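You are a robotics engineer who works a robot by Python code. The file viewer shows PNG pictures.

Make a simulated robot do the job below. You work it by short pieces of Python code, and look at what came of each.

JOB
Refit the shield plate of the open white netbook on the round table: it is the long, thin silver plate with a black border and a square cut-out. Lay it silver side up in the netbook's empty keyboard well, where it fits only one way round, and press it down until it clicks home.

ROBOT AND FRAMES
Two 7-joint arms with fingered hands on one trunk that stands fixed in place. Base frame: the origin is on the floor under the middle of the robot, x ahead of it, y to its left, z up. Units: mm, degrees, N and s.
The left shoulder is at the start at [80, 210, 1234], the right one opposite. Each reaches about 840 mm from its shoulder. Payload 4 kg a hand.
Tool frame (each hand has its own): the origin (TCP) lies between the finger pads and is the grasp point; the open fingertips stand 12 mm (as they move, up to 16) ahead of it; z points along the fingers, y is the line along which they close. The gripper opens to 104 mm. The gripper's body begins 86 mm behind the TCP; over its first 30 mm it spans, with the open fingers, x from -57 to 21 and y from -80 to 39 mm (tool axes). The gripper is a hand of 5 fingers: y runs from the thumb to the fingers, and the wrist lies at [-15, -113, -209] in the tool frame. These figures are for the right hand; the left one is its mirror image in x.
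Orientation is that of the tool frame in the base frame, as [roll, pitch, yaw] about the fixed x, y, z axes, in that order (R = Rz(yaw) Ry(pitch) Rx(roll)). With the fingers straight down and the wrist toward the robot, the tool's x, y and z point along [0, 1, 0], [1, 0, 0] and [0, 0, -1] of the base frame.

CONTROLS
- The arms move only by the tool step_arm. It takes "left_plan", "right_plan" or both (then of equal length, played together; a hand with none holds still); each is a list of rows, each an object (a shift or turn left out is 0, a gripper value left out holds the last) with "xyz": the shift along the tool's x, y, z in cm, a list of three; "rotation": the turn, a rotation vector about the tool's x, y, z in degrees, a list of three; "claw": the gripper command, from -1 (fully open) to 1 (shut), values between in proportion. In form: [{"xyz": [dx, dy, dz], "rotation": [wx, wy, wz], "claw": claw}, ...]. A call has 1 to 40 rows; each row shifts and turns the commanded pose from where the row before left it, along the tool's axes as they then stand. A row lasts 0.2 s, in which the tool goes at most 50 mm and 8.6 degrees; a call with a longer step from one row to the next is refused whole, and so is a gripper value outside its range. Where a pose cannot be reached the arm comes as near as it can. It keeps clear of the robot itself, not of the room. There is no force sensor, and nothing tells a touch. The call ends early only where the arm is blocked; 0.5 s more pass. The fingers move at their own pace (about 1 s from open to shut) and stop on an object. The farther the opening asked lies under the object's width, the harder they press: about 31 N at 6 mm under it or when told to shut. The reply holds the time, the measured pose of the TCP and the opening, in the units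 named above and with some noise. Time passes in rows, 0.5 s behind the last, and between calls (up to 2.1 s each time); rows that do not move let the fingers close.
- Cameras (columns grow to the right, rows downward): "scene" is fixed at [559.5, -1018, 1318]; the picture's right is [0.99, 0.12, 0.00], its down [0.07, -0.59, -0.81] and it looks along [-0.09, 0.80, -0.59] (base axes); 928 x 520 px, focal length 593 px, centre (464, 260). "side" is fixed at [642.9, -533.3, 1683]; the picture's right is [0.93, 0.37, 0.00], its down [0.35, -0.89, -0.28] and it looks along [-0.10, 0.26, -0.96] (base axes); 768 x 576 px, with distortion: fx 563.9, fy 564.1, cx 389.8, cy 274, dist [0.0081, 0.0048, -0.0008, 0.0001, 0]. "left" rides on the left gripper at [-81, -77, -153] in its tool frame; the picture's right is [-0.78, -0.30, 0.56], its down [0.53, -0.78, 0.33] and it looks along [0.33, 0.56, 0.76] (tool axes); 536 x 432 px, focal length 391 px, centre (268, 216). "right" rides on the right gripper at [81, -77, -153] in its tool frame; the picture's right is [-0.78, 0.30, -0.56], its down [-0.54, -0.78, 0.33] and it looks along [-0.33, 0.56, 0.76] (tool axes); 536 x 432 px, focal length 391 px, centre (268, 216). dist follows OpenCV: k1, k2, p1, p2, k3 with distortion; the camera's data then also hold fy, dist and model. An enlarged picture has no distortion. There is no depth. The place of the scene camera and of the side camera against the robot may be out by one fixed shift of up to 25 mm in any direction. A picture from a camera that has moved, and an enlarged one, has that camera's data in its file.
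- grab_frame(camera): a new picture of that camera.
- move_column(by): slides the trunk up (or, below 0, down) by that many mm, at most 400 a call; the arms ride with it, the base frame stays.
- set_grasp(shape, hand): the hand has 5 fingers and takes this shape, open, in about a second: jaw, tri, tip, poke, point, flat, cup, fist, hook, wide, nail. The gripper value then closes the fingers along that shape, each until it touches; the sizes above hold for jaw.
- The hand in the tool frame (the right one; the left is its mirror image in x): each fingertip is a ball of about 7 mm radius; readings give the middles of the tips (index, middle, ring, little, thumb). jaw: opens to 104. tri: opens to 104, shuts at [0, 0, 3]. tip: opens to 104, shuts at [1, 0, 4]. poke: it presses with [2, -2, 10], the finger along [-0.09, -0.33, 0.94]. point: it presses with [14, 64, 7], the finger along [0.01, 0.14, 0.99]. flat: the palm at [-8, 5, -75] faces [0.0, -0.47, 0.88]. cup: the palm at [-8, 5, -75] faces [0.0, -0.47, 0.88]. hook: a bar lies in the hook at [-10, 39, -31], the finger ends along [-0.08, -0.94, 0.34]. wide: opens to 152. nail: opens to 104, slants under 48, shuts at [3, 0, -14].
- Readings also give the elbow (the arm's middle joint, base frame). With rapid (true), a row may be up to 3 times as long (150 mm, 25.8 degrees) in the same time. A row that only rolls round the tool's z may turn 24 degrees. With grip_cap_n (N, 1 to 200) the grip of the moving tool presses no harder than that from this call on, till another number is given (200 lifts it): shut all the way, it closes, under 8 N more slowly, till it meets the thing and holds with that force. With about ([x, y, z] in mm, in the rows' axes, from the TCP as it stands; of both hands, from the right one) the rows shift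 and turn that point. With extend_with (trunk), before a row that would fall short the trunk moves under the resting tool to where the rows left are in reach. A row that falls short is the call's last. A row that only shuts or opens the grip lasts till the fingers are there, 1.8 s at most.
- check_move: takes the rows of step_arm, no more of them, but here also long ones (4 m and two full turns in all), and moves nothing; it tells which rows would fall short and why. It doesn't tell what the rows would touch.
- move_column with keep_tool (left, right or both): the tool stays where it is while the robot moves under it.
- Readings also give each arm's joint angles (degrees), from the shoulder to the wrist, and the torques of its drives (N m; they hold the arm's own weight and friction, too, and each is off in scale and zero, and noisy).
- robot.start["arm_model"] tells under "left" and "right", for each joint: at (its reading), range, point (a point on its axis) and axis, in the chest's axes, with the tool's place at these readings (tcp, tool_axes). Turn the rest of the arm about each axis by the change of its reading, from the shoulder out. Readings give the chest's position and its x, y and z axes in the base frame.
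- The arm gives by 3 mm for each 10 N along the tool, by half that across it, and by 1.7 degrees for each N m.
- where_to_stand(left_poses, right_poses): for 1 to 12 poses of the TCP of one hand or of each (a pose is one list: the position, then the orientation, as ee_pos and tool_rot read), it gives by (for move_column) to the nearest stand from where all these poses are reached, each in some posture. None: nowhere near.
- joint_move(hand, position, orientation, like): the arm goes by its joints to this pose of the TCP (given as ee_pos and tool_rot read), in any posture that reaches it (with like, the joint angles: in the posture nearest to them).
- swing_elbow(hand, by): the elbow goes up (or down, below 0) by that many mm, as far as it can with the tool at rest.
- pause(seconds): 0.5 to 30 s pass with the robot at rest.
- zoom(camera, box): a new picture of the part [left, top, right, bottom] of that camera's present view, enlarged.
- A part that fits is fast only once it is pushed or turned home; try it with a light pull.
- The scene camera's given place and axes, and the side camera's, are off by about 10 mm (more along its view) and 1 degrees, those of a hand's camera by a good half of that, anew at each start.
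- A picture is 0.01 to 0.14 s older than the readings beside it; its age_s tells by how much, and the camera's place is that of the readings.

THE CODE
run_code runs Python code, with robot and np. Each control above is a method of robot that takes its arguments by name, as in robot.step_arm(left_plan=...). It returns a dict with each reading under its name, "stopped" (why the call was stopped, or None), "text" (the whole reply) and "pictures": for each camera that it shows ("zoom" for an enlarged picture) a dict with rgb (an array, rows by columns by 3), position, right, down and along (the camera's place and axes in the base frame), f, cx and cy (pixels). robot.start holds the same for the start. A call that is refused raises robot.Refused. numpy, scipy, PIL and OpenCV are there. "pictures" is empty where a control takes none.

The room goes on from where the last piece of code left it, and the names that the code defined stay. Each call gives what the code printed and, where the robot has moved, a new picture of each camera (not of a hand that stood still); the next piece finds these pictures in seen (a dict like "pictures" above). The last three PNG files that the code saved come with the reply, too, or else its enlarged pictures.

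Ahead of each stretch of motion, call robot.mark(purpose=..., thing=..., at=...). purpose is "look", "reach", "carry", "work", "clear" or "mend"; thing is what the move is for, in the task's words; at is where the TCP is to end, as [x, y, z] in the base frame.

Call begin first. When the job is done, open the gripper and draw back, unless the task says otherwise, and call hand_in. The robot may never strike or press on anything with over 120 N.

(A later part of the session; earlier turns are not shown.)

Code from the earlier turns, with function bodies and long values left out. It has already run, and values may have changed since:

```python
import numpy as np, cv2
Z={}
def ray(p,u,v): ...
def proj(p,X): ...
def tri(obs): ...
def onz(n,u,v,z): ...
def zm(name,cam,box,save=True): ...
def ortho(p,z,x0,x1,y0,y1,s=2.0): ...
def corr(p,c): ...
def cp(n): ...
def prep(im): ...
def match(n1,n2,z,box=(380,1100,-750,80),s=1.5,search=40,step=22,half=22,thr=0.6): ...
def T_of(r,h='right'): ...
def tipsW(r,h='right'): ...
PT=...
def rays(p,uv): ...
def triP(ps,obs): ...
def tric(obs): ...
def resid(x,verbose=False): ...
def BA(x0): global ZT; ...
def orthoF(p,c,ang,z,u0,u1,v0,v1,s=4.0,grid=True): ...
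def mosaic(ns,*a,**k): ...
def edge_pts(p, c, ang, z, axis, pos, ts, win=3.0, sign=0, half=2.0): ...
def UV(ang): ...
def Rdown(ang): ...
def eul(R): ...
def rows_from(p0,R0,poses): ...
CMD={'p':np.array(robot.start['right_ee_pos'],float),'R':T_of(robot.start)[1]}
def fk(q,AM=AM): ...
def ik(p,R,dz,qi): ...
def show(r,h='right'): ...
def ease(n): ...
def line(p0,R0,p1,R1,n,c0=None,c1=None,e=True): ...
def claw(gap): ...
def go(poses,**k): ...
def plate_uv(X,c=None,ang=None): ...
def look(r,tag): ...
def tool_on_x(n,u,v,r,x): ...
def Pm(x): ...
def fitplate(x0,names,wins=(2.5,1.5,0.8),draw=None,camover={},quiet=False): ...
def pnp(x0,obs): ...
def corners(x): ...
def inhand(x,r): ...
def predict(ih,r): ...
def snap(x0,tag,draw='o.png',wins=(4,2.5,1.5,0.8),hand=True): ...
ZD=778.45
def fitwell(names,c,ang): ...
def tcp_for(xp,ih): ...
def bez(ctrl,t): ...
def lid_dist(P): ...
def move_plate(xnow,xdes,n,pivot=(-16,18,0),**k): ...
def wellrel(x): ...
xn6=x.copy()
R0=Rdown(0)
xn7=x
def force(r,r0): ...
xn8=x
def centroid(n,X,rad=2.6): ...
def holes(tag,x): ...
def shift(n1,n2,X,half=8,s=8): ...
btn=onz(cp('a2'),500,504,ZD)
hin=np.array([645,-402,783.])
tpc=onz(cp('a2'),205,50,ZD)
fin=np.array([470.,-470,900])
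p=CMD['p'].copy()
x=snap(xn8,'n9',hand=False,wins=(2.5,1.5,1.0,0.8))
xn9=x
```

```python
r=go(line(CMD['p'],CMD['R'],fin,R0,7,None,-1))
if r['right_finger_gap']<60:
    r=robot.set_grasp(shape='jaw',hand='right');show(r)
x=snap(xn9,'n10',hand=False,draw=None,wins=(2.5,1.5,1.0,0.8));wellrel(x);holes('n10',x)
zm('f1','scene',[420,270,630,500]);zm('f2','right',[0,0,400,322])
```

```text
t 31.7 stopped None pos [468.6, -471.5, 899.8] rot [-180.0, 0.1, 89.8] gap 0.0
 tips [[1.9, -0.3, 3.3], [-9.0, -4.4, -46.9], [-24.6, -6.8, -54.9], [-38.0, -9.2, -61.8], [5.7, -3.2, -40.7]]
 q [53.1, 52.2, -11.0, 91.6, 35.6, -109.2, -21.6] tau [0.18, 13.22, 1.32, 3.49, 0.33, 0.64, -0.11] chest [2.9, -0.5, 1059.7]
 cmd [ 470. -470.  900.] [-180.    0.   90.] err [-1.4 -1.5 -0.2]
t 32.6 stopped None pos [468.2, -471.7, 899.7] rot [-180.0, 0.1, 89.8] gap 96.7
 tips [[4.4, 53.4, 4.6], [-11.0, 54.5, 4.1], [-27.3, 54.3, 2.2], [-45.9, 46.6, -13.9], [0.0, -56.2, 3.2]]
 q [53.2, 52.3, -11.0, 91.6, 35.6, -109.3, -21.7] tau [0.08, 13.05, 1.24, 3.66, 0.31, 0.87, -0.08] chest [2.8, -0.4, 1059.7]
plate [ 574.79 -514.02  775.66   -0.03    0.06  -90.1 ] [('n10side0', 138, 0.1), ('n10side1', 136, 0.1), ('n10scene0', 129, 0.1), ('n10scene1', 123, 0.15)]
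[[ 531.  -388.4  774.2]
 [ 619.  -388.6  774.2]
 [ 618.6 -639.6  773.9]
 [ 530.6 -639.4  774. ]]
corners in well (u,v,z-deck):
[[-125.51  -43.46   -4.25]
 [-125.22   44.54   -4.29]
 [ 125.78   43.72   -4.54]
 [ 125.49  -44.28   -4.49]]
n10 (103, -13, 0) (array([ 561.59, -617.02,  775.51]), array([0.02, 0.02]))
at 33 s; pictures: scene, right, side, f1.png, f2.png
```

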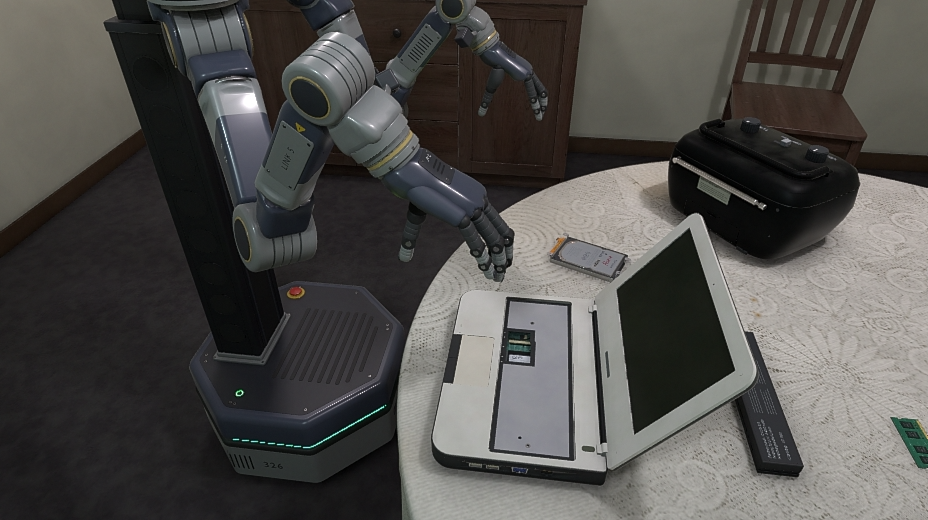

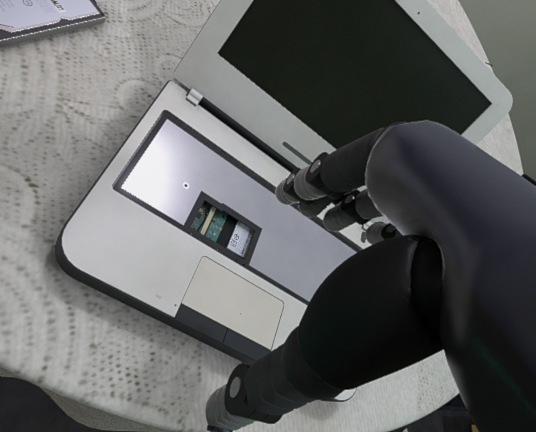

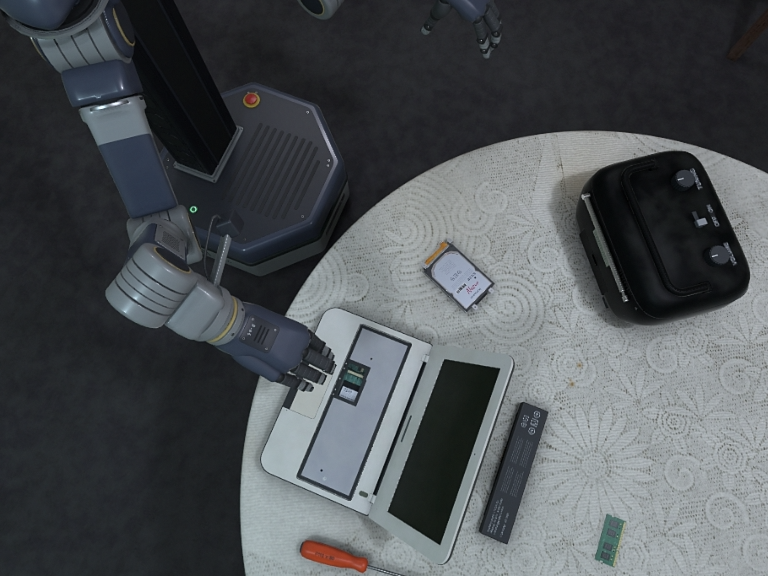

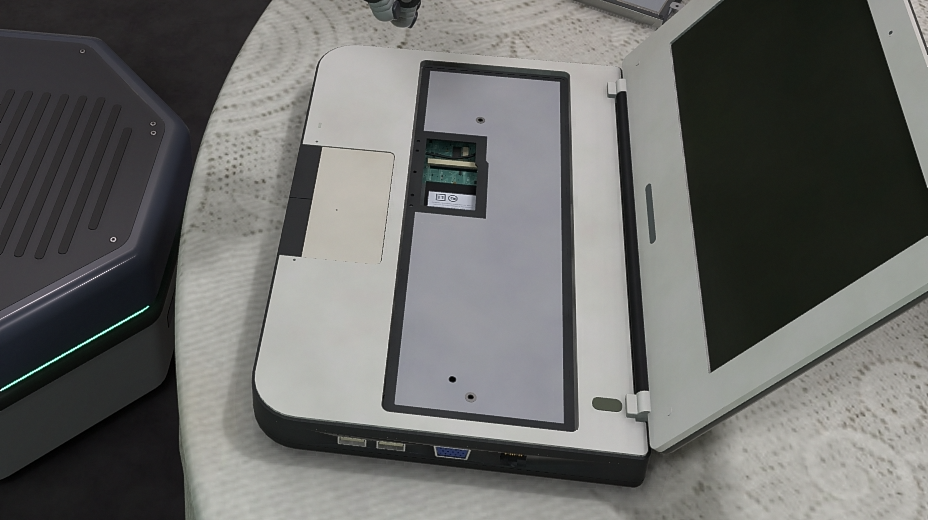

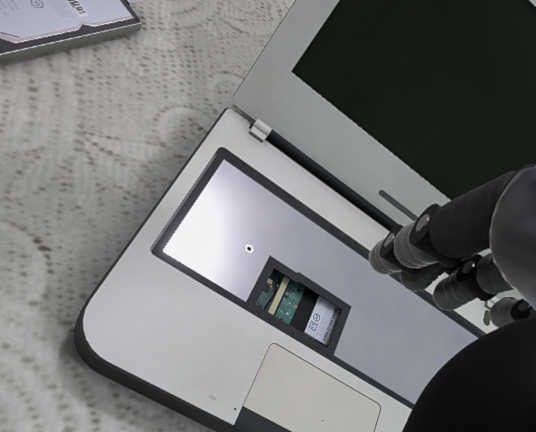

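```python
zm('S2b','side',[230,300,530,525],False);zm('S1b','side',[240,120,540,345],False);zm('S3b','side',[468,120,768,345],False);zm('S4b','side',[468,330,768,555],False)
print('lid top',shift('S2','S2b',np.array([752,-378,922.]),half=14),'hdd',shift('S1','S1b',onz(cp('side0'),460,277,765),half=25),'radio',shift('S3','S3b',onz(cp('side0'),685,180,880),half=20),'battery',shift('S4','S4b',onz(cp('side0'),530,420,770),half=20),'netbook',shift('S2','S2b',btn))
```

```text
lid top [-0.6   0.04  0.9 ] hdd [-0.  0.  1.] radio [-0.  0.  1.] battery [-0.  0.  1.] netbook [ 0.03 -0.    1.  ]
at 33 s; pictures: 163_zoom.png, 164_zoom.png, 165_zoom.png
```

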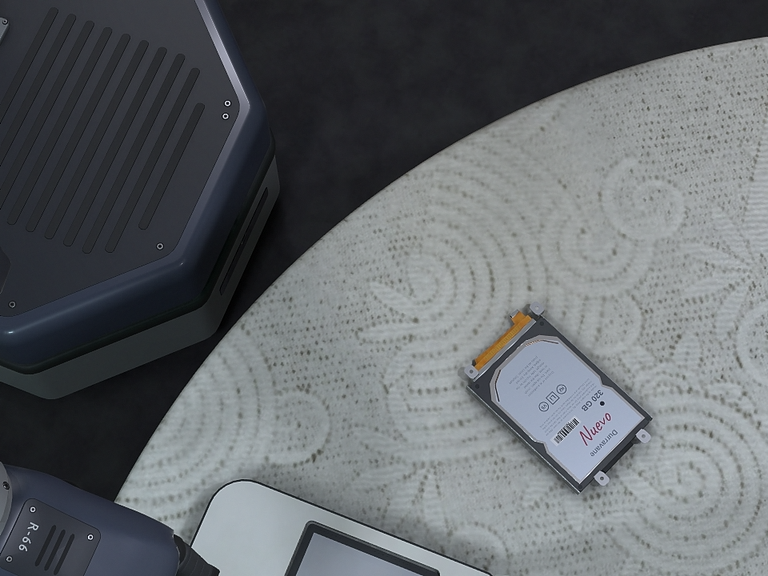

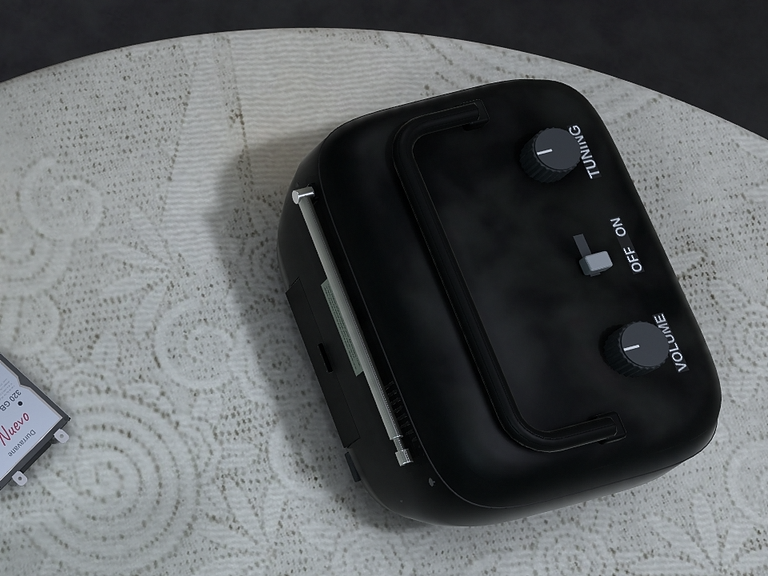

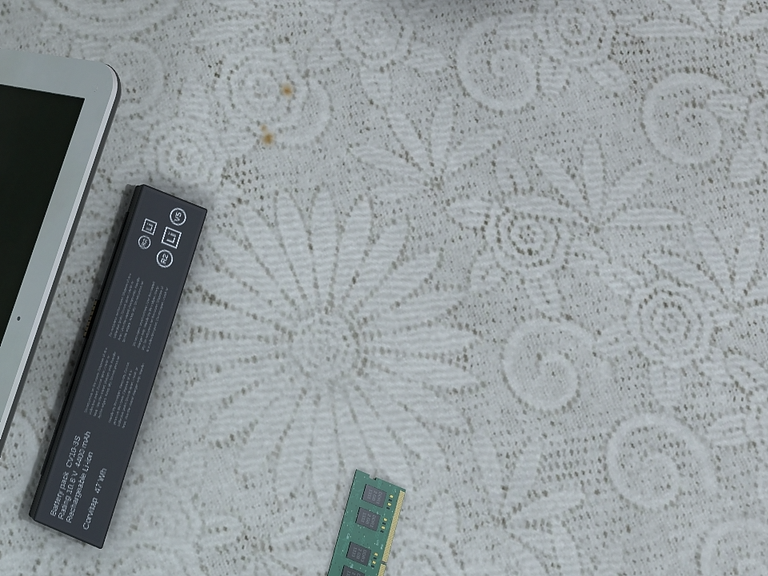

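Request:
hand_in()

```text
Handed in.
```

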